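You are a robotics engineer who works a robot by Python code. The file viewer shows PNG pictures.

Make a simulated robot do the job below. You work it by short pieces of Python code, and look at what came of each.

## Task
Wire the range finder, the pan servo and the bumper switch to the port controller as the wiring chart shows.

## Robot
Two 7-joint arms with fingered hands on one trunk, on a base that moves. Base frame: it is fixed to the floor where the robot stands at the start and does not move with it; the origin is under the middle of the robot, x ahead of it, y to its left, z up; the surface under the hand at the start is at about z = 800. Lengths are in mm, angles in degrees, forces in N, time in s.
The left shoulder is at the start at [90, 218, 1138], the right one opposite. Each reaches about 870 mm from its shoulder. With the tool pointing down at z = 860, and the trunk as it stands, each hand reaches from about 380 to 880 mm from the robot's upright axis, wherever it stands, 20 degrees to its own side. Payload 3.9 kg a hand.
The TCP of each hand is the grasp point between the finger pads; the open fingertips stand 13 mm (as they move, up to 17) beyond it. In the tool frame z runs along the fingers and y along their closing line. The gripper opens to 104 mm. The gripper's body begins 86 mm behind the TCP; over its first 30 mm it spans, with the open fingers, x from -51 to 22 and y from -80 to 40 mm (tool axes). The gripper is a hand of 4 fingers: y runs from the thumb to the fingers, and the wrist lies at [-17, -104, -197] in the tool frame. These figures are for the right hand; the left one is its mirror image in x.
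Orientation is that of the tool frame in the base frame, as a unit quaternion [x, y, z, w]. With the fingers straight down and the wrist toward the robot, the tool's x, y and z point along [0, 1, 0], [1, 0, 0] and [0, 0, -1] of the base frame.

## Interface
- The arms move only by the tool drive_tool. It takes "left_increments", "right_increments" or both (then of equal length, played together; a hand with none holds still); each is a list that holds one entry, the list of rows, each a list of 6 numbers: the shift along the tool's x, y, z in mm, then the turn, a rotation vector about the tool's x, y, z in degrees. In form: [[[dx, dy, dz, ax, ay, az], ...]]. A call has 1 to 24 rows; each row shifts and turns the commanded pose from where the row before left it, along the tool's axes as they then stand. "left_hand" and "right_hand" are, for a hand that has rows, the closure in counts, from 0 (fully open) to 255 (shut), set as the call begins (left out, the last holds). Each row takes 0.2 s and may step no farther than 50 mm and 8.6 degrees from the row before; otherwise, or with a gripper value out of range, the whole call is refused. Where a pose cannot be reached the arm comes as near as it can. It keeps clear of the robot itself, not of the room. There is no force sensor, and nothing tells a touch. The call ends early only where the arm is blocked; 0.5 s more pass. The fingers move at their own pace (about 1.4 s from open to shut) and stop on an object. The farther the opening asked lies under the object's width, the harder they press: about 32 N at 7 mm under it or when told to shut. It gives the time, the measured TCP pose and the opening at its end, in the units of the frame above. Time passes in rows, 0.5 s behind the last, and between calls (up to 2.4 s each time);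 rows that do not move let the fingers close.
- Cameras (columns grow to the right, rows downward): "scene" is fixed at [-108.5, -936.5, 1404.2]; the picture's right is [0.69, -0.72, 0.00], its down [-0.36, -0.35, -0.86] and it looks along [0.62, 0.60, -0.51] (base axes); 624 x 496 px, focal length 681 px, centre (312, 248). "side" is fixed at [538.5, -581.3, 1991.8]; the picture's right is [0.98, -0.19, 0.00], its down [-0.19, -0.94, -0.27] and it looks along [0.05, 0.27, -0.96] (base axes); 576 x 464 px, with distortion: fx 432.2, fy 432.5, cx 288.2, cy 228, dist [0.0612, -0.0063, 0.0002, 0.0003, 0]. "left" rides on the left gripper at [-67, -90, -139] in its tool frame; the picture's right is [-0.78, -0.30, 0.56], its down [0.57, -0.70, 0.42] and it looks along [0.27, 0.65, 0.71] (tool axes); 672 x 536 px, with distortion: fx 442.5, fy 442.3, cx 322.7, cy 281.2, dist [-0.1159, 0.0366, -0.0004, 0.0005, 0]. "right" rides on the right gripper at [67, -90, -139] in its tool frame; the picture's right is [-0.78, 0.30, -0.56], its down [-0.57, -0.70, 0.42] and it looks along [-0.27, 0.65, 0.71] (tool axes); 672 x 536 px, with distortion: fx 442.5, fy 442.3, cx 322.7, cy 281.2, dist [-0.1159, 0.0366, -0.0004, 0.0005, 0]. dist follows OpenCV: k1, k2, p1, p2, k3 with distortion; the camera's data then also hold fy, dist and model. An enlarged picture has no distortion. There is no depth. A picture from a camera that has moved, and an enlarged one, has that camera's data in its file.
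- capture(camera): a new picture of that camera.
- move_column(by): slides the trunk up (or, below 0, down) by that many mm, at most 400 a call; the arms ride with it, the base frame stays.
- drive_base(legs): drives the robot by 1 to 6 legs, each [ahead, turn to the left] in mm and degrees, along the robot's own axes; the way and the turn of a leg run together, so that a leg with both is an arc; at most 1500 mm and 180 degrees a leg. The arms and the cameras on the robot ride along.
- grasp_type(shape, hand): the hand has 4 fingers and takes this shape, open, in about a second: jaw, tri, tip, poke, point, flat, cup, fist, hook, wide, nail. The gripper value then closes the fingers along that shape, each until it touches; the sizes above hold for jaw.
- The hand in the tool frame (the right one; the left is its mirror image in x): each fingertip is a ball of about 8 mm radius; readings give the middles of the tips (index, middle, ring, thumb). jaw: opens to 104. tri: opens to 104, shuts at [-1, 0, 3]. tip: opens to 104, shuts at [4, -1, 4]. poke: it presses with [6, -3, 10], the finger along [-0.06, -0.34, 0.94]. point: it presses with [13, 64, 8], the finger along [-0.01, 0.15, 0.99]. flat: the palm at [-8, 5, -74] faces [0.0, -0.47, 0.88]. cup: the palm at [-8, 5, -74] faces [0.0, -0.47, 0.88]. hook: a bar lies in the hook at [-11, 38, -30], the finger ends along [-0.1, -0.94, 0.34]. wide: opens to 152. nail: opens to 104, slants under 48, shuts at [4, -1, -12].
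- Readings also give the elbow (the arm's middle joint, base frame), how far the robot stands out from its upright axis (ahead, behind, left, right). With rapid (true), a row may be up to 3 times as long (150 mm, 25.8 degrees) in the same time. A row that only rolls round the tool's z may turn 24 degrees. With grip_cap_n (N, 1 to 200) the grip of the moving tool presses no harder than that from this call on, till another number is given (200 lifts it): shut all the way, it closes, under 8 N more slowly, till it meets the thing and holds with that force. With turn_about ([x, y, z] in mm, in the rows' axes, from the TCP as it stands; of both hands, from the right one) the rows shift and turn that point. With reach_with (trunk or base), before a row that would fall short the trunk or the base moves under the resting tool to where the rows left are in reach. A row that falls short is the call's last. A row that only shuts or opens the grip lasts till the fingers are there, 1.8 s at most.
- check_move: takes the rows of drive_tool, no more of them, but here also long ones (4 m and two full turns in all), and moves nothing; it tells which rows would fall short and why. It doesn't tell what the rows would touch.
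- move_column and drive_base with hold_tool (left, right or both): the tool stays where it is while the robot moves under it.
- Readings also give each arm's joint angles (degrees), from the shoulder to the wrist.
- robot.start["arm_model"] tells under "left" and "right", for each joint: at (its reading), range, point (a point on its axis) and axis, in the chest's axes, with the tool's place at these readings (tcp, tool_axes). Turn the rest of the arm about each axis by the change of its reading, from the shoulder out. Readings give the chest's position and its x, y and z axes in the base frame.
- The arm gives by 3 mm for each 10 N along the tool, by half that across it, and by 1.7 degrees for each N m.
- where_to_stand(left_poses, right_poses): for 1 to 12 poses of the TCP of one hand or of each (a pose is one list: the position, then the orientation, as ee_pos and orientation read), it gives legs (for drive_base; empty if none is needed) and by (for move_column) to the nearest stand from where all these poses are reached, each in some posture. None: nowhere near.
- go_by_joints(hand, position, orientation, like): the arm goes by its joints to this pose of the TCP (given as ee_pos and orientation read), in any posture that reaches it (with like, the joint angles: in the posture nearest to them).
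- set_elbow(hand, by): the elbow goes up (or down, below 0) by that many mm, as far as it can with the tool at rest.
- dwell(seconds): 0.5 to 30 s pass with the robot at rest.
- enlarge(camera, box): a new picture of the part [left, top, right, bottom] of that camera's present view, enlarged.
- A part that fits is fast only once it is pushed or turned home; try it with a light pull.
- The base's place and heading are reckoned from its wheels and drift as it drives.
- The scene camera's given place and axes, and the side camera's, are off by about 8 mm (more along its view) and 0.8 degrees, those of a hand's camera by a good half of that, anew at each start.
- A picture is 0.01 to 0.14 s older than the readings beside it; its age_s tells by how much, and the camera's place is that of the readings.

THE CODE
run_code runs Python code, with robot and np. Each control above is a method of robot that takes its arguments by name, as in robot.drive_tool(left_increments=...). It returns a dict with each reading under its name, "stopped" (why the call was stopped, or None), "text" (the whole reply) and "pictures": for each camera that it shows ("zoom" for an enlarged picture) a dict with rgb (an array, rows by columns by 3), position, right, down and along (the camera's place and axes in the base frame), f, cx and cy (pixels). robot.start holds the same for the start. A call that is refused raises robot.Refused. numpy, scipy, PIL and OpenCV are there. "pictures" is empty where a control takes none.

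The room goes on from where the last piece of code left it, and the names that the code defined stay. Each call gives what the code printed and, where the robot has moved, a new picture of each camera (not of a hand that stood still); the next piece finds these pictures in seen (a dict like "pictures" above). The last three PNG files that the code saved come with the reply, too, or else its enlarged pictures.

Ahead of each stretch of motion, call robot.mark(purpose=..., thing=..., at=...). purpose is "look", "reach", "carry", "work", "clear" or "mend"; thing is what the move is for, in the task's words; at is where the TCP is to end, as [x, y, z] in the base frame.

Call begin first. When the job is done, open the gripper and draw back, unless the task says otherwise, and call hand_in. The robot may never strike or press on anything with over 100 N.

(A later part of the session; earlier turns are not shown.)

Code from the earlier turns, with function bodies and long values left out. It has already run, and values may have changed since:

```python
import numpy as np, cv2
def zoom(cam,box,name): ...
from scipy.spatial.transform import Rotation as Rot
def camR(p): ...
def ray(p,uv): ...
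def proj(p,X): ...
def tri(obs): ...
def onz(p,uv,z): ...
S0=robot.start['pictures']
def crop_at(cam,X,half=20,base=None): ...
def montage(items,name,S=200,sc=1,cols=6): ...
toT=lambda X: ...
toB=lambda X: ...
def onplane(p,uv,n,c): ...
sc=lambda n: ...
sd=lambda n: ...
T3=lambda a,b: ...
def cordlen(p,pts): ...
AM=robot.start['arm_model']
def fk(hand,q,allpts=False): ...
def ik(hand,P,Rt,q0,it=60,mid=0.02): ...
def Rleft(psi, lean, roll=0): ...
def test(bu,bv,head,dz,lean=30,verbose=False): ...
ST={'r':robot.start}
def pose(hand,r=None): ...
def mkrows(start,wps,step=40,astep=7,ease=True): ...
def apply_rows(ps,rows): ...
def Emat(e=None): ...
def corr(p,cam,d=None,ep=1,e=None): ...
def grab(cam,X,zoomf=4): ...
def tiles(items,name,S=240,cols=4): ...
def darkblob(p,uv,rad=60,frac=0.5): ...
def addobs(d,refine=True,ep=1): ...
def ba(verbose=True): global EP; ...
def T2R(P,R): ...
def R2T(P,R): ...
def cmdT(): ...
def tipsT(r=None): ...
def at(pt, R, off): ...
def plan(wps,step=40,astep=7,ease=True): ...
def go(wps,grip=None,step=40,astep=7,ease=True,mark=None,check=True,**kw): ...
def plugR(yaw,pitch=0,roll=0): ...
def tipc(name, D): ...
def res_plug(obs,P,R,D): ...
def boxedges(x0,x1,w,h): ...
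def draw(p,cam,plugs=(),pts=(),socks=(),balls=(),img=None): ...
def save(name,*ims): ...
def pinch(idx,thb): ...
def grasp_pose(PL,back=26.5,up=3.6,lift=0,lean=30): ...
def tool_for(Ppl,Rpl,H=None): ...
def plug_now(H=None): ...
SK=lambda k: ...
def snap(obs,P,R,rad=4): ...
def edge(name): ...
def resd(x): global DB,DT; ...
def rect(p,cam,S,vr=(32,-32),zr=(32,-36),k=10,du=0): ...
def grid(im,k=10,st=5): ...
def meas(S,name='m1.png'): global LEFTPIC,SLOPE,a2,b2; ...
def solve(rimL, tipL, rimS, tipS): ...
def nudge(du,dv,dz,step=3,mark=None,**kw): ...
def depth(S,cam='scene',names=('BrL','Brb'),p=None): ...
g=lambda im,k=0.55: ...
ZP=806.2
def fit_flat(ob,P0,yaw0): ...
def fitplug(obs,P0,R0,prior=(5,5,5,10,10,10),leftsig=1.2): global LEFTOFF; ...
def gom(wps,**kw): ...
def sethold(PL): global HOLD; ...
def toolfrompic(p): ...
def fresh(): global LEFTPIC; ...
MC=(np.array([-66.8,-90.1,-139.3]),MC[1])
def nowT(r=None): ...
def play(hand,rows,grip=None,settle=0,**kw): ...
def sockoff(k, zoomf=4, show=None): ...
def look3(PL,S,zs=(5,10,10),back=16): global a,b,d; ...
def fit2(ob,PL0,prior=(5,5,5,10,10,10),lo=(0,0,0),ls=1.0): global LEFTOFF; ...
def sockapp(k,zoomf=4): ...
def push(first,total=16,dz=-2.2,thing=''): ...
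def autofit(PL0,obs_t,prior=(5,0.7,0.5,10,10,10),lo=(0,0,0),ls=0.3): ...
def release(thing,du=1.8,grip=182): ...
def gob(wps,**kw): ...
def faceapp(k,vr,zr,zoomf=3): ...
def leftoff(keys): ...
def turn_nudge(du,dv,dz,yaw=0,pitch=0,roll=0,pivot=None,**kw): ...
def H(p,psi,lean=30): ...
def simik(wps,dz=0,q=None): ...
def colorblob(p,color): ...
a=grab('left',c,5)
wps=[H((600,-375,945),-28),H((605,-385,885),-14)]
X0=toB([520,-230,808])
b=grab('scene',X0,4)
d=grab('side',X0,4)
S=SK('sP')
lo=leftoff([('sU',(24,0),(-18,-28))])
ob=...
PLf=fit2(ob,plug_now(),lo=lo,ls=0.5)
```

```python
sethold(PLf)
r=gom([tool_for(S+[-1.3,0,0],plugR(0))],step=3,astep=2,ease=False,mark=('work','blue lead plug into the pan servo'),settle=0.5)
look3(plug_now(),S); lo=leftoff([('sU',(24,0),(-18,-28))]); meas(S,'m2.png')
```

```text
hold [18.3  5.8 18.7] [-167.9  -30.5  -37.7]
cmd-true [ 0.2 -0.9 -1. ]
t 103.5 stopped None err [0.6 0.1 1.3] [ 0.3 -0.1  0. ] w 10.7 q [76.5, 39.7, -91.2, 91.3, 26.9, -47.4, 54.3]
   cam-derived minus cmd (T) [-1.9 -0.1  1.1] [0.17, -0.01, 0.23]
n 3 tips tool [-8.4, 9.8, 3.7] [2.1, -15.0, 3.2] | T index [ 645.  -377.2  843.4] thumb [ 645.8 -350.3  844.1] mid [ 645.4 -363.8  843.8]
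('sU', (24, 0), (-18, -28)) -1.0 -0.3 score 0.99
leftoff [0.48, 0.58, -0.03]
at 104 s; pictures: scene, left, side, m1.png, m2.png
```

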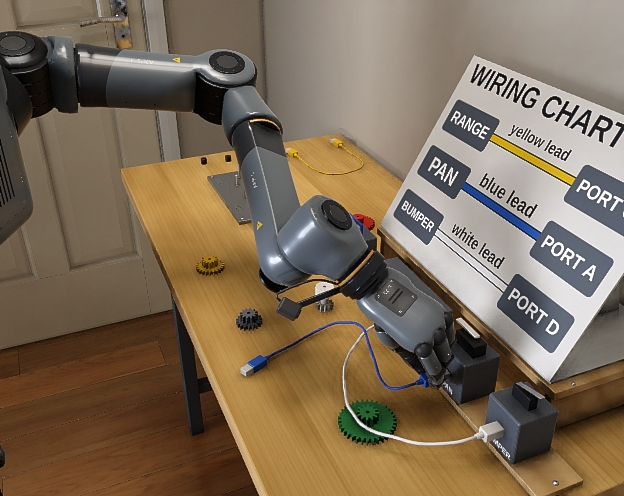

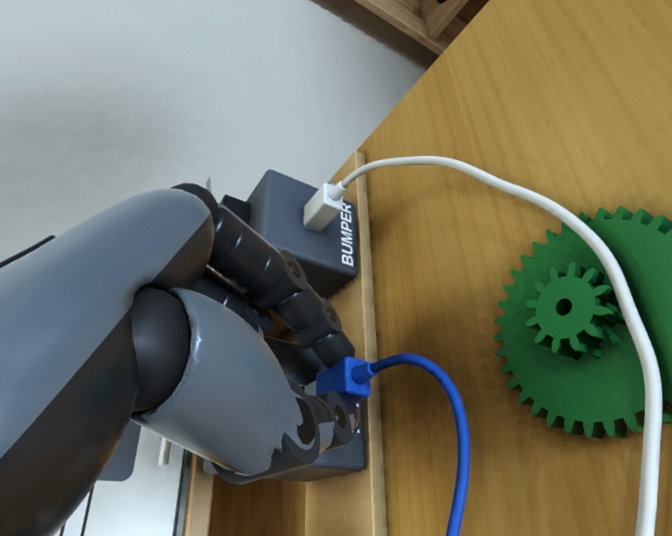

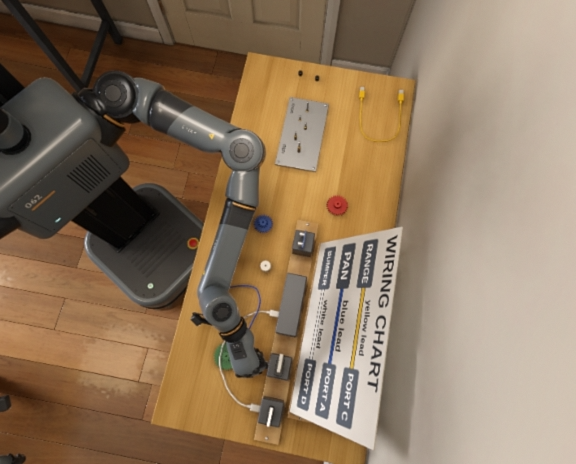

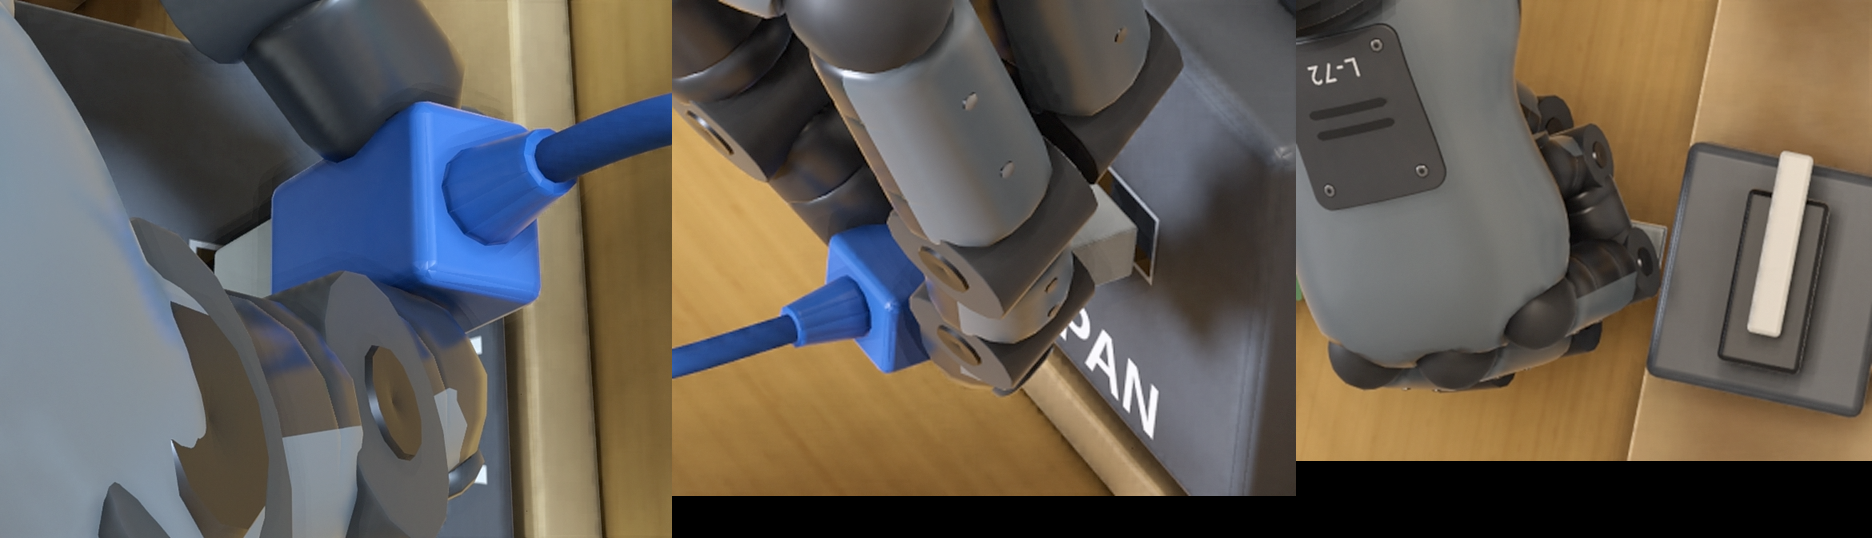

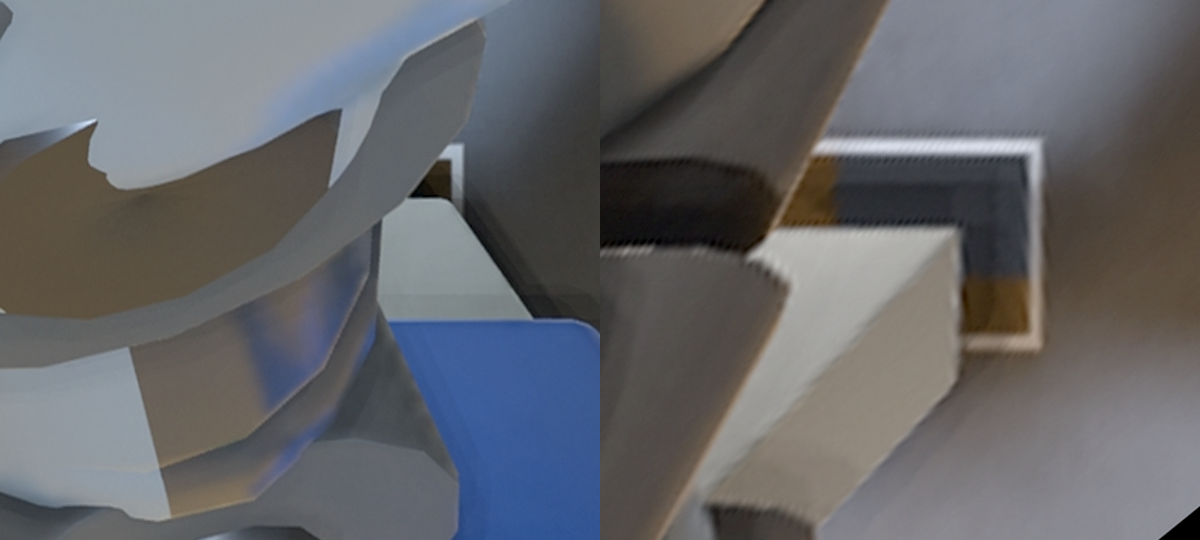

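```python
x=solve((464,144),(451,198),(1044,137),(961,226))
ob=[('left',a,{'BtR':[(288,178),(317,161),(400,111)],'Bft':[(273,208),(272,278)],'BrR':[(438,106),(508,124)],'Brb':[(539,238),(540,287)],'BbL':[(525,307),(480,327)],'TtR':[(260,223),(225,242)],'Tft':[(215,264)]}),
('scene',b,{'Tft':[(432,192),(455,220)],'TfR':[(462,238),(460,268)],'TbR':[(445,279),(425,285)],'BtL':[(172,231),(205,224)],'BrL':[(158,247),(156,270)],'Brb':[(190,347),(206,368)],'BbR':[(225,371),(250,364)]}),('side',d,{'TtL':[(345,221),(365,225)],'Tft':[(370,235),(367,255)]})]
PLf=fit2(ob,plug_now(),lo=lo,ls=0.5)
```

```text
gap,dv,dz [2.12, -0.02, -0.28] res [0.]
P [674.2, -362.86, 838.99] yaw,pitchup,roll 0.6 0.5 1.0 leftoff [0.1, 0.94, -0.16] sd [0.19, 0.24, 0.27, 0.97, 0.32, 0.27] res [('sc:Tft', -1.8), ('sc:TfR', -1.5), ('sc:BtL', -2.0)]
P [674.05, -362.8, 839.09] yaw,pitchup,roll 1.1 0.2 0.2 leftoff [0.05, 0.78, -0.08] sd [0.18, 0.24, 0.27, 0.92, 0.28, 0.24] res [('sc:BtL', -2.3)]
rel. socket [-1.8  0.4 -0.6]
at 104 s; pictures: fit.png
```

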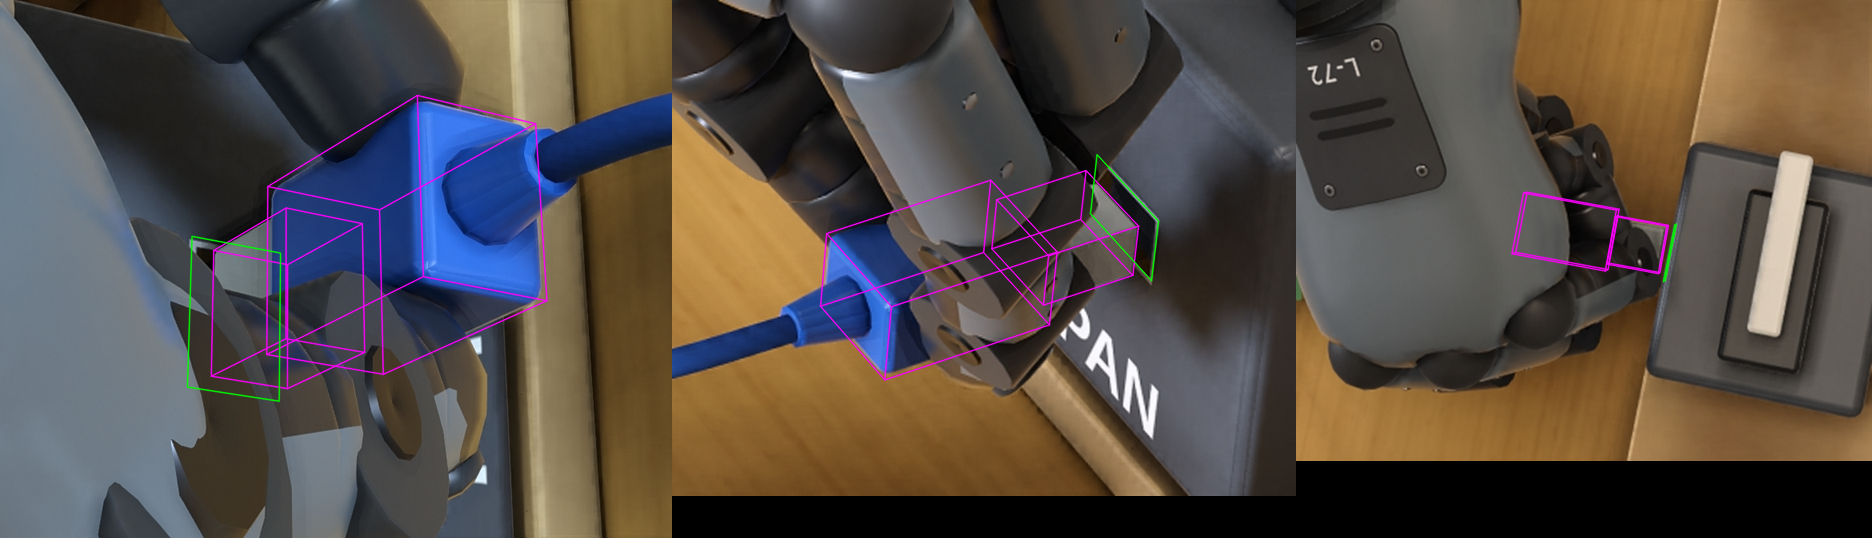

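```python
P,R=cmdT()
go([(P+[2,-0.1,0.35],R),(P+[9.5,-0.1,0.35],R)],step=2.5,ease=False,check=False,mark=('work','blue lead plug into the pan servo')); dp=depth(S)
assert 5<np.mean(dp)<9.5
turn_nudge(3,0,-0.1,pitch=5,step=1.5,astep=2)
nudge(8,0,-1.1,step=2,grip_cap_n=26); depth(S)
look3((S+[11,0,0],plugR(0)),S); lo=leftoff([('sU',(24,0),(-18,-28))])
```

```text
t 105.2 stopped None err [-1.6  0.9  1.2] [ 0.2 -0.1 -0.2] w 9.4 q [77.5, 39.6, -92.1, 89.7, 28.0, -45.6, 54.0]
   cam-derived minus cmd (T) [-2.7 -2.4  2.3] [0.12, 0.09, 0.18]
n 4 tips tool [-8.4, 9.8, 3.7] [0.7, -13.8, 2.5] | T index [ 653.7 -379.6  844.9] thumb [ 653.5 -354.3  845.9] mid [ 653.6 -367.   845.4]
depth by ('BrL', 'Brb') [5.8, 10.2]
t 106.1 stopped None err [-2.4  1.   1.3] [-0.1  0.3 -0.1] w 9.1 q [76.2, 39.0, -92.6, 89.7, 20.8, -47.6, 56.3]
   cam-derived minus cmd (T) [-3.3  0.6  1.7] [-0.14, 0.31, -0.05]
n 3 tips tool [-8.6, 9.2, 4.2] [2.0, -13.8, 3.5] | T index [ 656.  -376.2  843.5] thumb [ 657.4 -350.9  844.8] mid [ 656.7 -363.5  844.1]
t 107.3 stopped None err [-7.2  2.7  1.9] [-0.   0.4 -0.3] w 8.3 q [76.1, 39.0, -92.5, 89.1, 21.2, -46.8, 55.8]
   cam-derived minus cmd (T) [-7.9 -1.4  2.3] [-0.2, 0.49, -0.3]
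n 5 tips tool [-7.1, 9.1, 3.3] [2.2, -14.3, 2.0] | T index [ 660.1 -377.5  844.5] thumb [ 660.1 -352.3  845.5] mid [ 660.1 -364.9  845. ]
plug by reading [11.6 -2.6  2.6]
depth by ('BrL', 'Brb') [10.0, 9.4]
('sU', (24, 0), (-18, -28)) 0.1 0.8 score 0.98
leftoff [-0.27, 0.14, -0.61]
at 107 s; pictures: scene, left, side, m1.png
```

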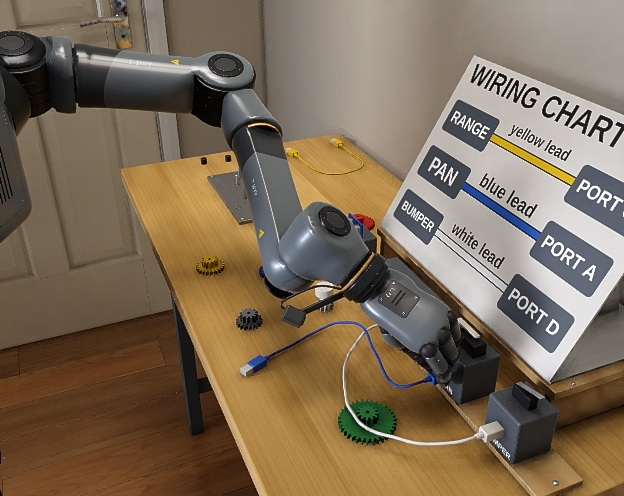

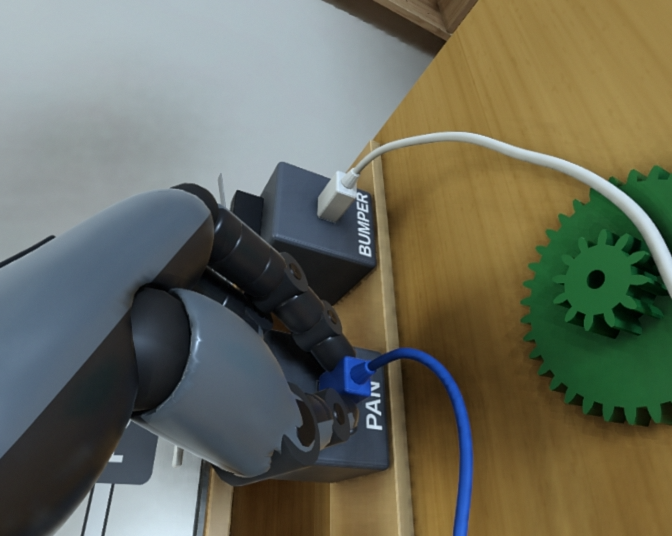

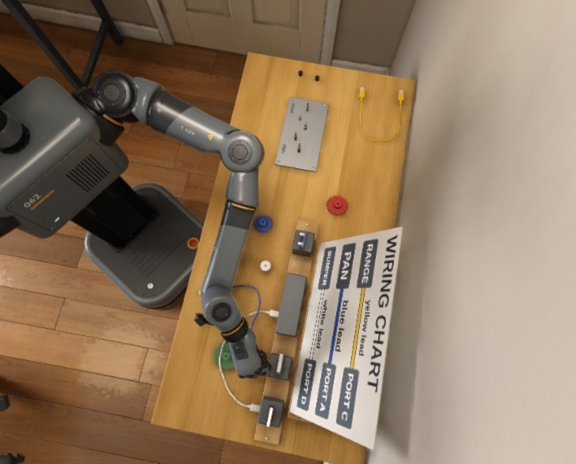

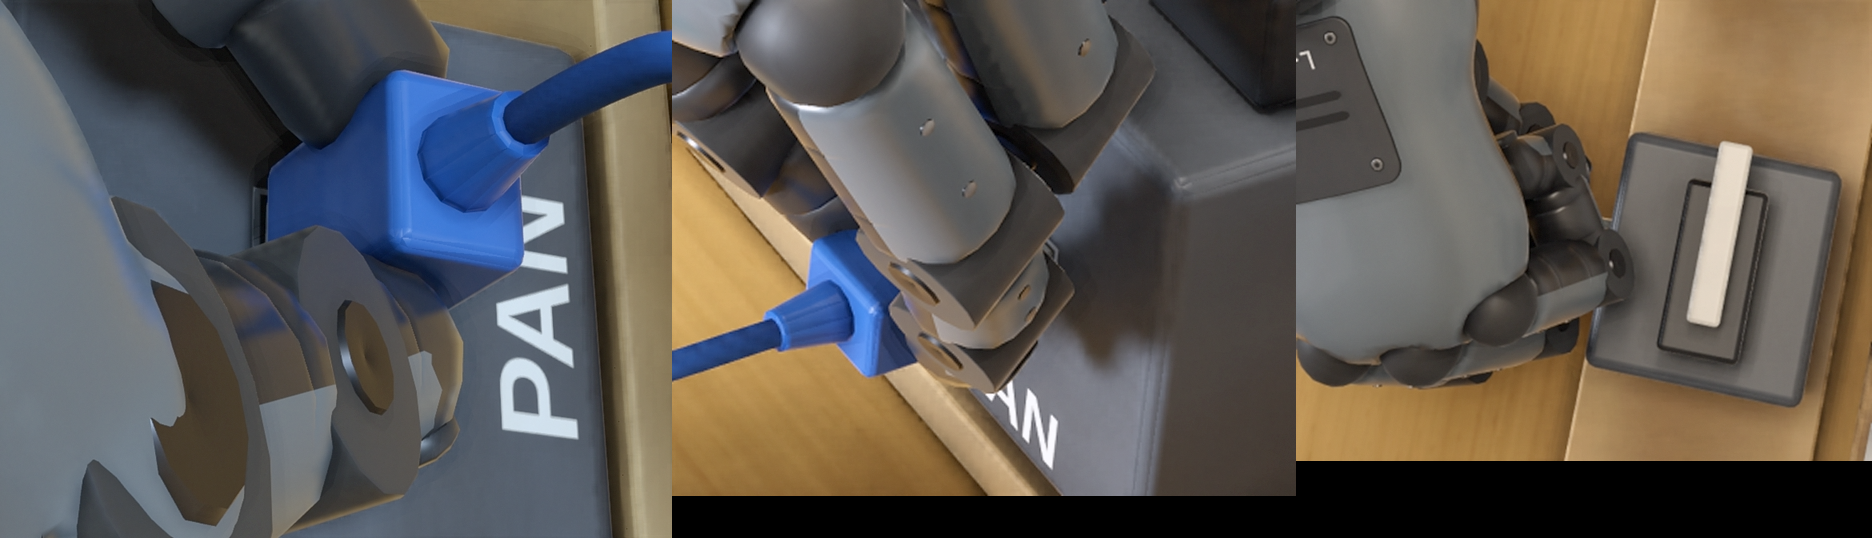

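```python
lo=leftoff([('sP',(14,-10),(-18,-28)),('sU',(24,0),(-18,-28))])
ob=[('left',a,{'BtR':[(282,160),(300,148),(378,88)],'Bft':[(267,190),(268,230)],'BrR':[(415,73),(485,92)],'Brb':[(521,200),(523,250)],'BbL':[(510,272),(465,297)]}),
('scene',b,{'BtL':[(155,236),(180,229)],'BrL':[(138,255),(136,278)],'Brb':[(172,352),(188,370)],'BbR':[(210,374),(235,366)]})]
PLf=fit2(ob,(S+[10,0,0],plugR(0)),prior=(5,0.5,0.4,3,10,10),lo=lo,ls=0.4)
```

```text
('sP', (14, -10), (-18, -28)) -0.7 0.8 score 0.91
('sU', (24, 0), (-18, -28)) 0.1 0.8 score 0.98
leftoff [-1.23, 1.05, -0.0]
P [685.3, -362.93, 839.68] yaw,pitchup,roll 2.4 -0.3 1.7 leftoff [-0.15, 0.12, 0.15] sd [0.23, 0.38, 0.3, 1.21, 0.59, 0.6] res [('le:BtR', -2.2), ('le:BbL', -2.7)]
P [685.18, -362.92, 839.77] yaw,pitchup,roll 2.4 -0.2 1.8 leftoff [-0.06, 0.19, 0.02] sd [0.22, 0.33, 0.29, 0.97, 0.48, 0.49] res []
rel. socket [9.3 0.3 0.1]
at 107 s; pictures: fit.png
```

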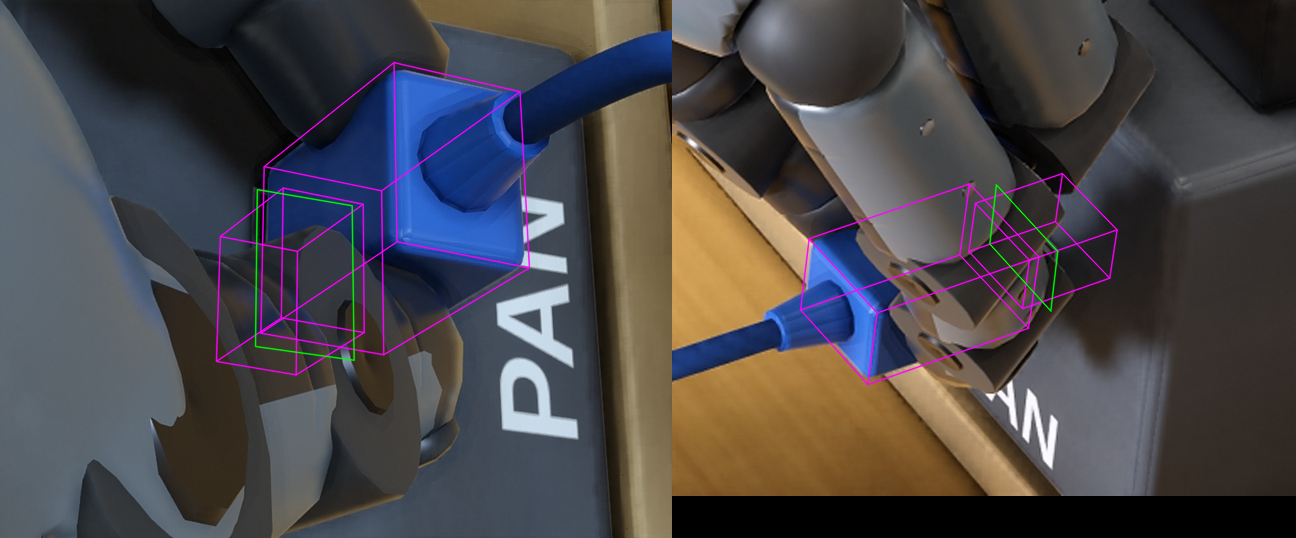

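```python
turn_nudge(0.8,1.5,0,yaw=-1.0,step=0.5,astep=1,mark=('work','blue lead plug into the pan servo'),settle=0.5); depth(S)
look3((S+[12,0,0],plugR(0)),S); lo=leftoff([('sP',(14,-10),(-18,-28)),('sU',(24,0),(-18,-28))])
```

```text
t 108.4 stopped None err [-5.6  1.8  1.2] [ 0.1  0.2 -0.2] w 8.2 q [76.1, 39.7, -92.6, 89.4, 21.1, -45.7, 55.0]
   cam-derived minus cmd (T) [-6.7  0.8  2.4] [-0.03, 0.23, -0.3]
n 4 tips tool [-7.5, 8.8, 3.9] [2.2, -14.3, 2.0] | T index [ 661.8 -373.7  843.8] thumb [ 662.4 -348.6  845.7] mid [ 662.1 -361.2  844.7]
depth by ('BrL', 'Brb') [11.7, 11.8]
('sP', (14, -10), (-18, -28)) 1.5 1.1 score 0.95
('sU', (24, 0), (-18, -28)) 2.2 1.1 score 0.98
leftoff [-1.18, -1.06, -0.32]
at 109 s; pictures: scene, side, m1.png
```

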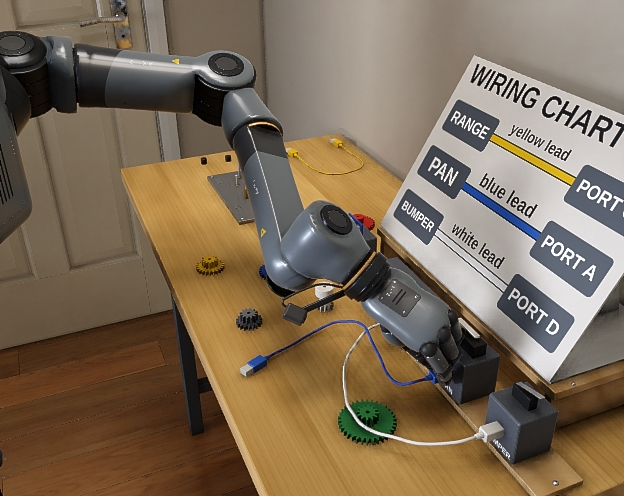

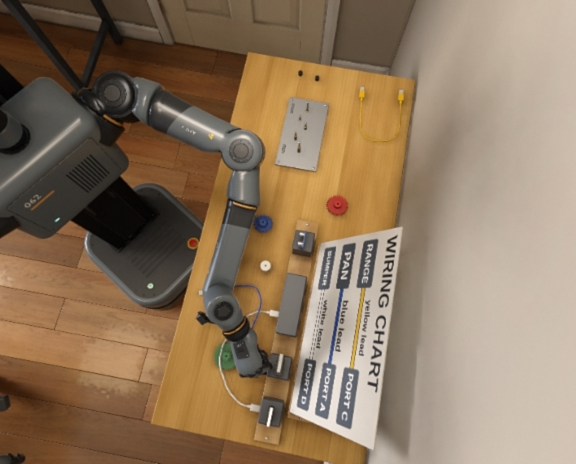

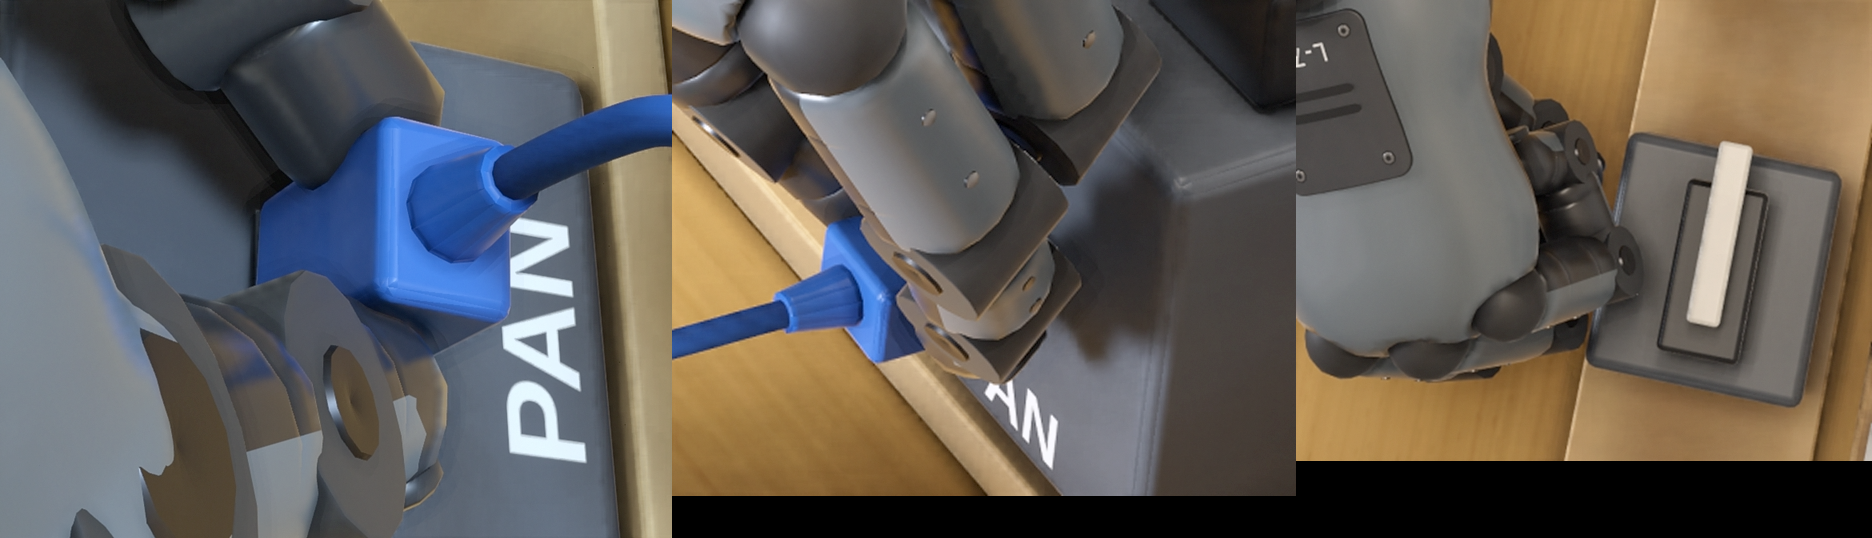

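```python
ob=[('left',a,{'BtR':[(272,199),(290,187),(368,132)],'Bft':[(258,230),(257,270)],'BrR':[(405,120),(475,138)],'Brb':[(510,255),(510,300)],'BbL':[(497,322),(455,345)]}),
('scene',b,{'BtL':[(168,220),(185,216)],'BrL':[(153,238),(150,262)],'Brb':[(183,338),(198,356)],'BbR':[(218,360),(243,353)]})]
PLf=fit2(ob,(S+[12,0,0],plugR(0)),prior=(5,0.5,0.4,3,10,10),lo=lo,ls=0.4)
```

```text
P [688.14, -363.06, 839.75] yaw,pitchup,roll -1.0 -0.1 2.0 leftoff [-0.05, 0.13, 0.1] sd [0.21, 0.34, 0.29, 1.08, 0.52, 0.5] res []
P [687.92, -363.22, 839.79] yaw,pitchup,roll -1.2 -0.1 2.5 leftoff [-0.03, 0.19, -0.02] sd [0.22, 0.33, 0.28, 0.97, 0.49, 0.45] res []
rel. socket [12.1  0.   0.1]
at 109 s; pictures: fit.png
```

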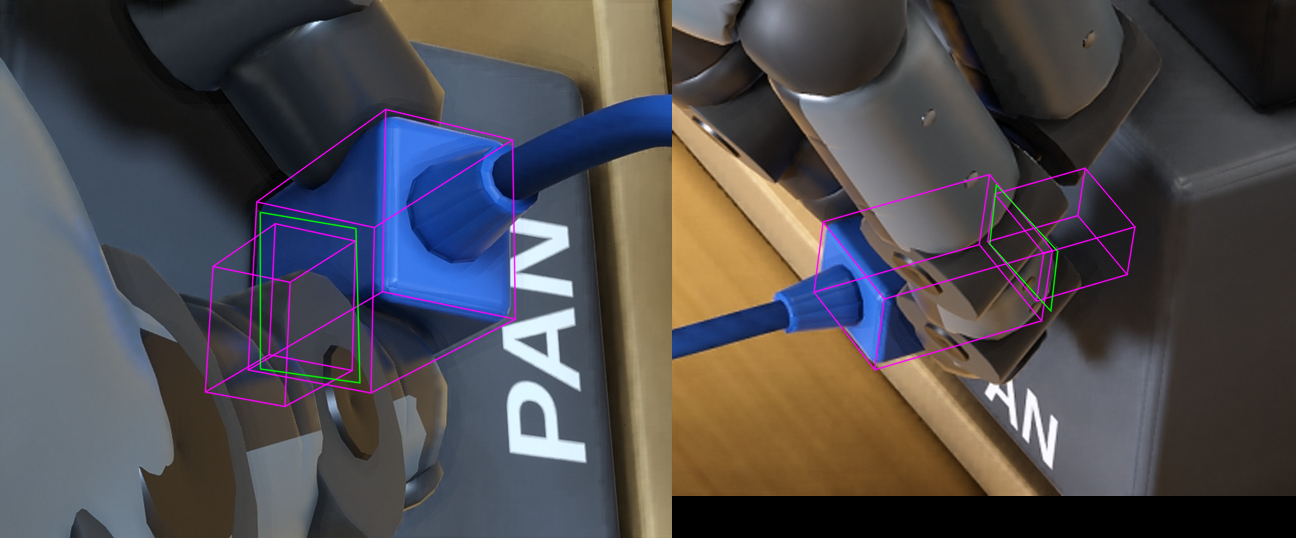

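```python
turn_nudge(1.2,-0.6,0,roll=-2.0,step=0.5,astep=1,mark=('work','blue lead plug into the pan servo'),settle=0.5); depth(S)
look3((S+[13,0,0],plugR(0)),S)
```

```text
t 109.7 stopped None err [-5.3  3.3  2.6] [ 0.2  0.5 -0.4] w 8.2 q [74.7, 40.2, -91.7, 89.3, 18.5, -44.5, 56.7]
   cam-derived minus cmd (T) [-6.3 -0.5  2.9] [0.1, 0.45, -0.34]
n 3 tips tool [-7.5, 8.8, 3.9] [1.4, -13.8, 1.8] | T index [ 663.4 -375.6  844.7] thumb [ 663.3 -351.2  845.6] mid [ 663.4 -363.4  845.2]
depth by ('BrL', 'Brb') [13.2, 11.9]
at 110 s; pictures: scene, side, m1.png
```

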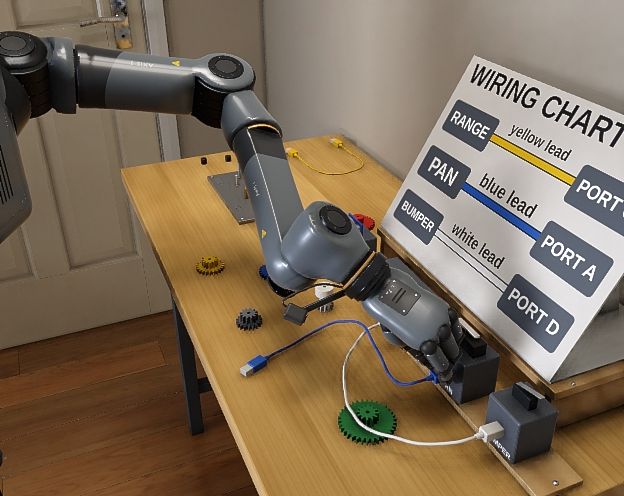

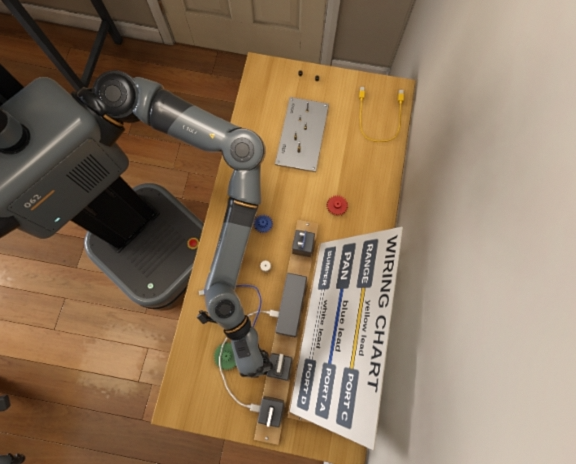

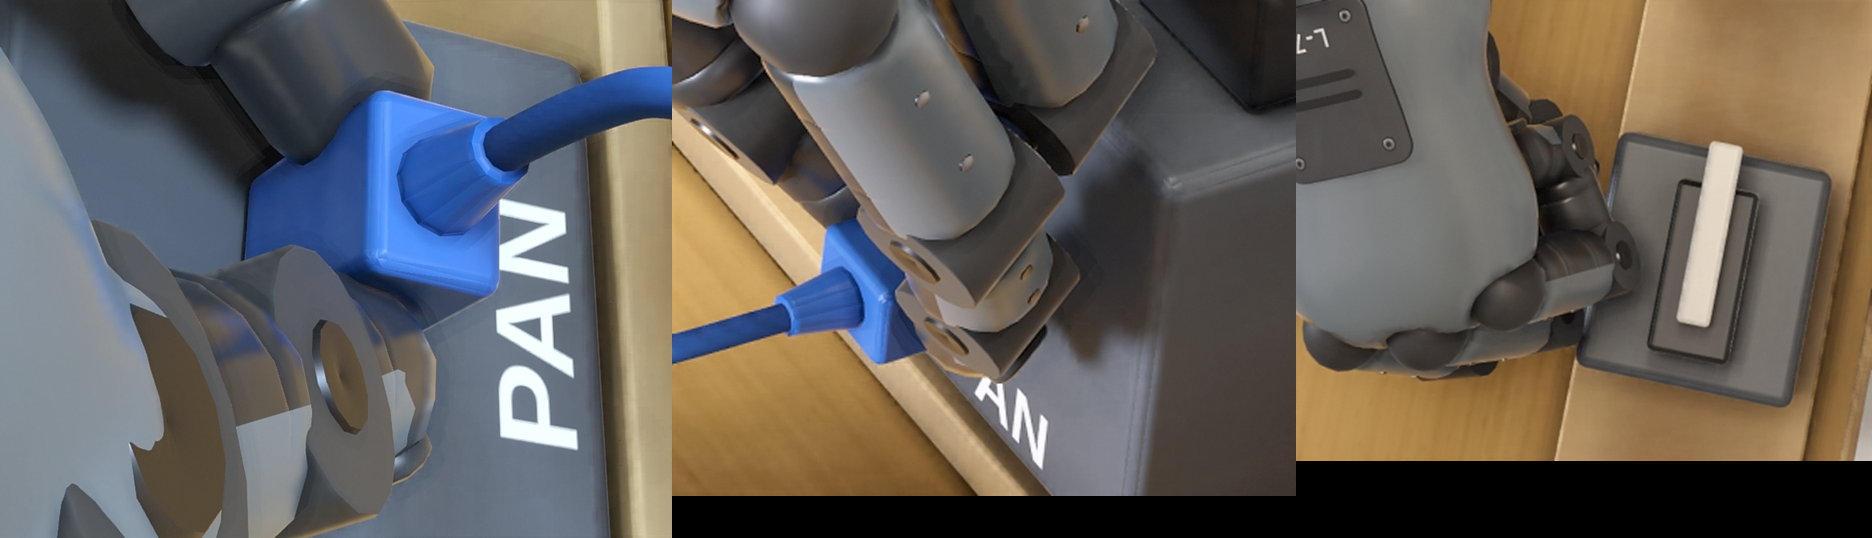

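```python
nudge(-9.3,0,0.9,step=2.5,mark=('work','blue lead plug in the pan servo: light pull'),settle=0.5); depth(S)
X=onz(corr(S0['scene'],'scene'),(256,366),806); print(toT(X))
b=grab('scene',X,10); d=grab('side',X,10); save('m1.png',g(b['rgb'],0.7),g(d['rgb'],0.7))
```

```text
t 111.3 stopped None err [ 3.   0.4 -0.9] [ 0.1  0.1 -0.1] w 7.6 q [74.4, 40.3, -91.5, 90.1, 17.8, -45.6, 57.1]
   cam-derived minus cmd (T) [ 1.5 -0.1  0.2] [0.09, 0.17, 0.03]
n 4 tips tool [-7.5, 8.8, 3.9] [3.4, -13.1, 1.7] | T index [ 662.  -375.2  842.8] thumb [ 663.6 -350.7  844.9] mid [ 662.8 -362.9  843.9]
plug by reading [13.8 -0.7  1.5]
depth by ('BrL', 'Brb') [12.9, 11.9]
[ 470.5 -215.1  806. ]
at 112 s; pictures: scene, side, m1.png
```

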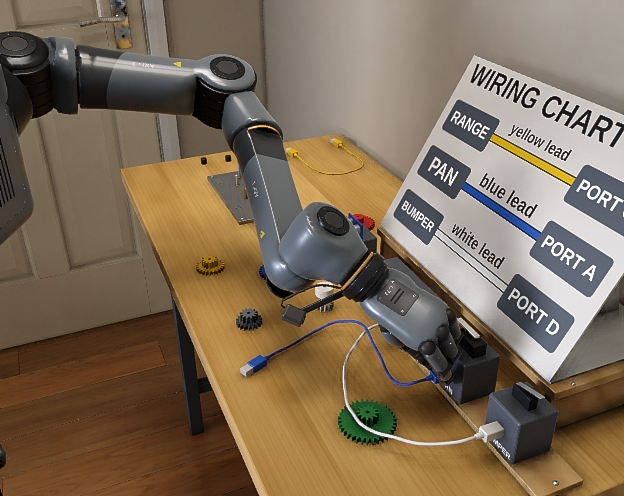

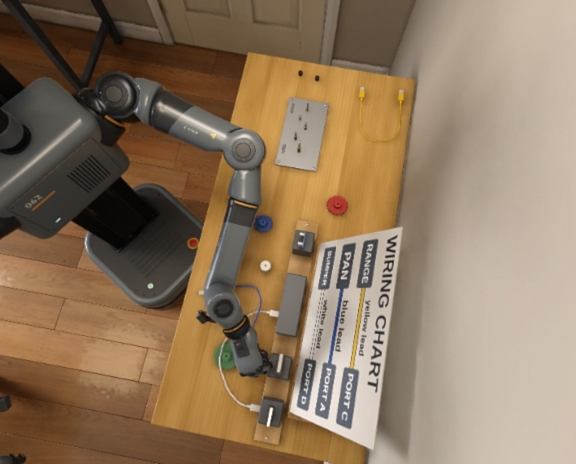

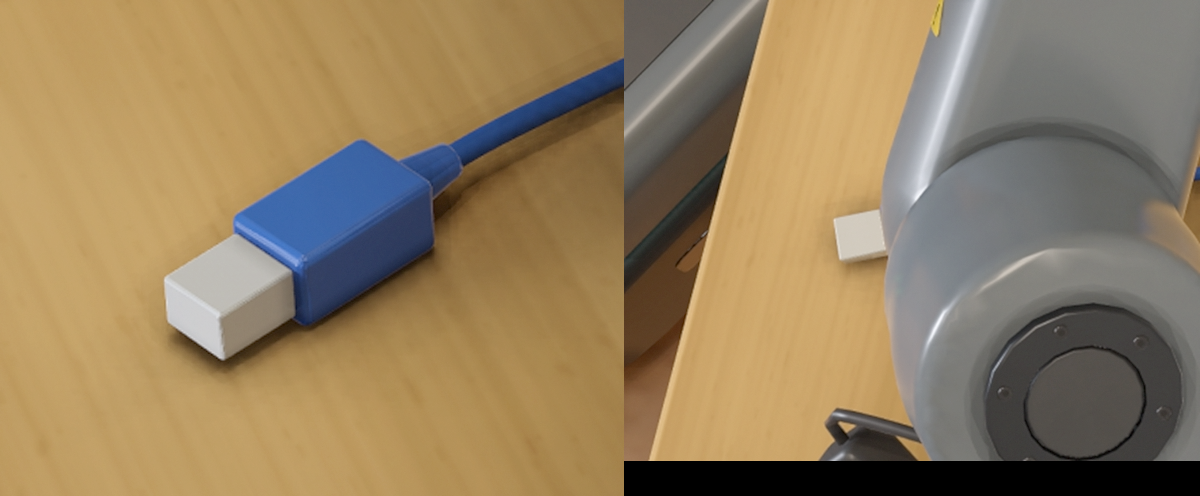

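```python
ob=[('scene',b,{'TtR':[(180,268),(225,241)],'TfR':[(165,290),(167,312)],'Tfb':[(178,328),(212,352)],'TbL':[(240,350),(285,323)],'BtR':[(255,203),(345,147)],'Brt':[(375,147),(420,175)],'BrL':[(433,200),(434,235)],'BbL':[(330,316),(420,259)]}),
('side',d,{'TtR':[(220,216),(250,211)],'Tft':[(211,225),(214,248)]})]
B2=fit2(ob,(np.array([452,-221,ZP]),plugR(198)),prior=(20,20,0.4,3,3,30))
from scipy.optimize import minimize
RG=np.array(AM['left']['range'])
def best(P,R,q0,dz=0,base=None):
    r=ST['r']; C=np.array(r['chest position'])+[0,0,dz]; A=np.array(r['chest axes']).T
    if base is not None: A=Rot.from_euler('z',base[1],degrees=True).as_matrix()@A; C=C+A[:,0]*base[0]
    p,Rr=T2R(P,R); p=A.T@(p-C); Rr=A.T@Rr
    def con(x):
        pp,RR=fk('left',x[:7]); return np.r_[(pp-p)/10,Rot.from_matrix(RR@Rr.T).as_rotvec()*20]
    s=minimize(lambda x:-x[7],np.r_[q0,0],method='SLSQP',constraints=[{'type':'eq','fun':con},{'type':'ineq','fun':lambda x:np.r_[x[:7]-RG[:,0]-x[7],RG[:,1]-x[:7]-x[7]]}],options={'maxiter':80})
    return s.x[:7].round(),round(s.x[7]),round(float(np.abs(con(s.x)).max()),2)
for lean in(30,20):
  for dz in(0,150):
    for lift in (0,80):
        G=grasp_pose(B2,lean=lean,lift=lift)
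        print(lean,dz,lift,best(*G,[86,26,-110,54,138,-107,165],dz),best(*G,[86,26,-110,54,-42,107,-9],dz))
```

```text
P [450.59, -220.97, 805.95] yaw,pitchup,roll -157.1 0.8 0.1 leftoff [0.0, 0.0, 0.0] sd [0.14, 0.3, 0.28, 1.5, 0.82, 0.59] res []
P [450.41, -220.8, 805.91] yaw,pitchup,roll -157.7 0.5 -0.2 leftoff [0.0, 0.0, 0.0] sd [0.13, 0.26, 0.25, 1.53, 0.94, 0.62] res [('sc:BbL', 2.9), ('sc:BbL', 2.3)]
rel. socket [-225.4  142.4  -33.8]
30 0 0 (array([ 105.,   19., -127.,   65.,  172.,  -94.,  180.]), -8, 0.0) (array([  95.,   26., -129.,   60.,  -19.,   97.,   -9.]), 18, 0.0)
30 0 80 (array([ 114.,   24., -126.,   71.,  175.,  -98.,  183.]), -11, 0.0) (array([ 106.,   31., -132.,   67.,  -14.,  100.,   -8.]), 15, 0.0)
30 150 0 (array([  80.,    1., -131.,   32.,  165.,  -97.,  173.]), -1, 0.0) (array([  71.,    7., -134.,   22.,  -21.,  102.,  -19.]), 13, 0.0)
30 150 80 (array([  95.,   12., -129.,   55.,  169.,  -93.,  177.]), -5, 0.0) (array([  85.,   20., -128.,   48.,  -22.,   96.,  -12.]), 19, 0.0)
20 0 0 (array([ 112.,   13., -134.,   69.,  175.,  -88.,  183.]), -11, 0.0) (array([  97.,   27., -125.,   63.,  -27.,   93.,    1.]), 22, 0.0)
20 0 80 (array([ 121.,   19., -132.,   74.,  177.,  -93.,  185.]), -13, 0.0) (array([ 108.,   31., -129.,   70.,  -20.,   97.,    1.]), 18, 0.0)
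20 150 0 (array([  88.,   -0., -140.,   43.,  171.,  -87.,  179.]), -7, 0.0) (array([  75.,   11., -126.,   34.,  -33.,   94.,   -7.]), 21, 0.0)
20 150 80 (array([ 103.,    8., -136.,   60.,  173.,  -86.,  181.]), -9, 0.0) (array([  87.,   21., -124.,   53.,  -31.,   92.,   -1.]), 23, 0.0)
at 112 s; pictures: fit.png
```

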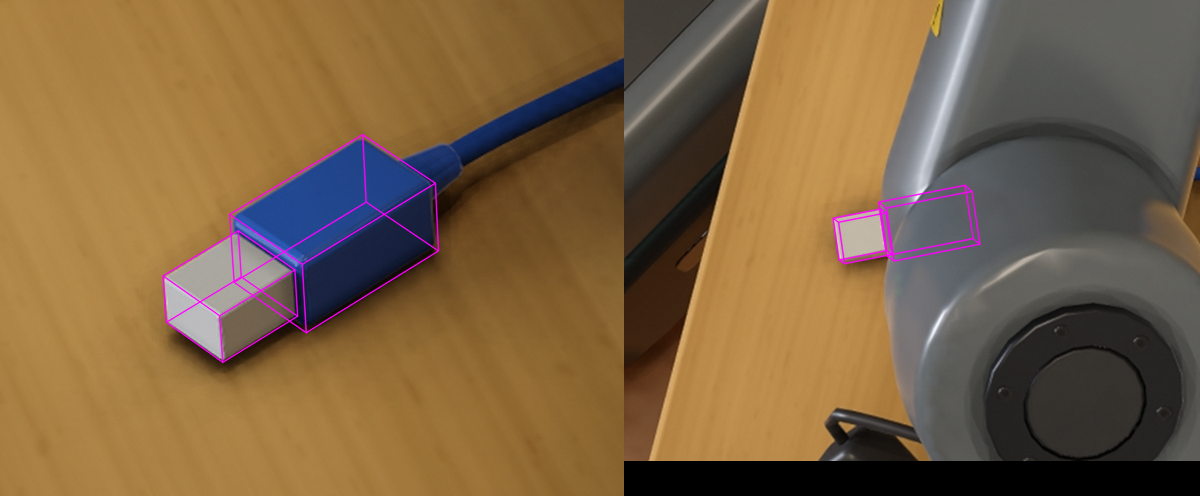

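```python
B2=(np.array([B2[0][0],B2[0][1],ZP]),plugR(202.4))
def armpts(q):
    r=ST['r']; C=np.array(r['chest position']); A=np.array(r['chest axes']).T
    p,R,pts,axs=fk('left',q,True); f=lambda X:R2T(A@X+C,np.eye(3))[0]
    return dict(tcp=f(p),elbow=f(pts[3]),wrist=f(pts[5]),hubp=f(pts[5]+85*axs[5]),hubm=f(pts[5]-85*axs[5]),cam=f(p+R@MC[0]))
q=ST['r']['left_joint angles']; AP=armpts(q); print(AP)
s1=robot.capture(camera='scene')['pictures']['scene']; z=grab('scene',toB(AP['wrist']),2.5)
save('m1.png',draw(z,'scene',balls=[AP['wrist'],AP['hubp']],pts=[AP['hubm']]))
qq=[95,26,-129,60,-19,97,-9]
for nm,G in [('grasp',grasp_pose(B2)),('hover',grasp_pose(B2,lift=60)),('a',H((480,-205,890),185)),('b',H((490,-190,935),130)),('c',H((520,-170,940),75)),('d',H((580,-155,910),25)),('A',H((645,-148,845),0)),('Ain',H((668,-148,845),0))]:
    qq,m,e=best(*G,qq); print(nm,qq,m,e,{k:v.round().tolist() for k,v in armpts(qq).items() if k!='tcp'})
```

```text
{'tcp': array([ 663.6, -362.5,  846.8]), 'elbow': array([ 537. ,   88.2, 1089.2]), 'wrist': array([ 548.9, -249.7, 1001.4]), 'hubp': array([ 516.8, -214.7,  930.9]), 'hubm': array([ 581.1, -284.6, 1071.9]), 'cam': array([ 513.5, -295.2,  916.9])}
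grasp [  95.   26. -129.   60.  -19.   97.   -9.] 18 0.0 {'elbow': [511.0, 1.0, 1155.0], 'wrist': [610.0, -277.0, 974.0], 'hubp': [666.0, -221.0, 943.0], 'hubm': [554.0, -333.0, 1005.0], 'cam': [632.0, -227.0, 887.0]}
hover [ 103.   30. -131.   66.  -15.   99.   -8.] 16 0.0 {'elbow': [510.0, 10.0, 1201.0], 'wrist': [615.0, -273.0, 1033.0], 'hubp': [671.0, -218.0, 1001.0], 'hubm': [560.0, -329.0, 1065.0], 'cam': [637.0, -224.0, 946.0]}
a [ 110.   22. -138.   62.  -17.  106.  -24.] 9 0.0 {'elbow': [482.0, -27.0, 1224.0], 'wrist': [591.0, -310.0, 1057.0], 'hubp': [658.0, -259.0, 1042.0], 'hubm': [524.0, -360.0, 1072.0], 'cam': [627.0, -271.0, 970.0]}
b [ 126.   15. -136.   71.  -45.  104.  -61.] 11 0.0 {'elbow': [420.0, -57.0, 1289.0], 'wrist': [472.0, -342.0, 1102.0], 'hubp': [552.0, -333.0, 1130.0], 'hubm': [392.0, -350.0, 1074.0], 'cam': [525.0, -349.0, 1015.0]}
c [ 130.   31. -120.  102.  -89.   88.  -78.] 27 0.0 {'elbow': [440.0, 8.0, 1332.0], 'wrist': [382.0, -242.0, 1105.0], 'hubp': [439.0, -286.0, 1151.0], 'hubm': [326.0, -198.0, 1059.0], 'cam': [407.0, -290.0, 1019.0]}
d [ 130.   55. -129.  126. -131.   56.  -96.] 18 0.0 {'elbow': [474.0, 126.0, 1336.0], 'wrist': [439.0, -93.0, 1074.0], 'hubp': [461.0, -151.0, 1132.0], 'hubm': [417.0, -36.0, 1016.0], 'cam': [418.0, -143.0, 987.0]}
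A [  73.   80.  -84.  117. -142.   34. -150.] 22 0.0 {'elbow': [512.0, 268.0, 1166.0], 'wrist': [539.0, -39.0, 1012.0], 'hubp': [594.0, -53.0, 1075.0], 'hubm': [484.0, -24.0, 949.0], 'cam': [500.0, -74.0, 925.0]}
Ain [  81.   79.  -94.  112. -140.   29. -148.] 24 0.0 {'elbow': [515.0, 257.0, 1183.0], 'wrist': [564.0, -36.0, 1008.0], 'hubp': [619.0, -52.0, 1071.0], 'hubm': [509.0, -20.0, 946.0], 'cam': [524.0, -72.0, 922.0]}
at 112 s; pictures: m1.png
```

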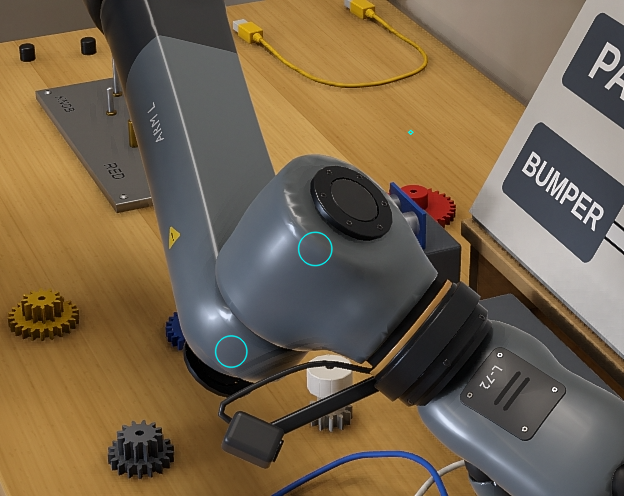

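```python
Hs=H((585,-330,965),0); qs,_,_=ik('left',*(lambda p,R:(np.array(ST['r']['chest axes'])@(p-np.array(ST['r']['chest position'])),np.array(ST['r']['chest axes'])@R))(*T2R(*Hs)),ST['r']['left_joint angles'])
Ge=grasp_pose(B2,lift=110); qe,m,e=best(*Ge,[103,30,-131,66,-15,99,-8]); print(qs.round(),qe,m)
for t in np.linspace(0,1,9):
    print({k:v.round().tolist() for k,v in armpts(qs+(qe-qs)*t).items() if k in('tcp','wrist','hubp','cam')})
```

```text
[ 76.  50. -76. 115.  33. -63.  41.] [ 110.   32. -134.   69.  -11.  102.   -8.] 13
{'tcp': [585.0, -331.0, 970.0], 'wrist': [481.0, -217.0, 1131.0], 'hubp': [436.0, -191.0, 1064.0], 'cam': [442.0, -254.0, 1044.0]}
{'tcp': [566.0, -389.0, 969.0], 'wrist': [490.0, -235.0, 1112.0], 'hubp': [454.0, -206.0, 1040.0], 'cam': [449.0, -265.0, 1023.0]}
{'tcp': [536.0, -429.0, 966.0], 'wrist': [501.0, -249.0, 1093.0], 'hubp': [476.0, -216.0, 1019.0], 'cam': [463.0, -269.0, 1000.0]}
{'tcp': [499.0, -446.0, 955.0], 'wrist': [514.0, -259.0, 1077.0], 'hubp': [502.0, -222.0, 1002.0], 'cam': [482.0, -269.0, 980.0]}
{'tcp': [465.0, -437.0, 936.0], 'wrist': [530.0, -267.0, 1065.0], 'hubp': [532.0, -225.0, 991.0], 'cam': [508.0, -266.0, 965.0]}
{'tcp': [442.0, -403.0, 914.0], 'wrist': [549.0, -271.0, 1059.0], 'hubp': [567.0, -225.0, 990.0], 'cam': [539.0, -260.0, 957.0]}
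{'tcp': [436.0, -348.0, 897.0], 'wrist': [571.0, -273.0, 1059.0], 'hubp': [603.0, -222.0, 998.0], 'cam': [573.0, -250.0, 959.0]}
{'tcp': [450.0, -278.0, 896.0], 'wrist': [595.0, -273.0, 1066.0], 'hubp': [640.0, -219.0, 1019.0], 'cam': [607.0, -237.0, 971.0]}
{'tcp': [479.0, -206.0, 923.0], 'wrist': [619.0, -271.0, 1083.0], 'hubp': [675.0, -215.0, 1051.0], 'cam': [641.0, -221.0, 997.0]}
at 112 s; pictures: none, as the robot has not moved
```

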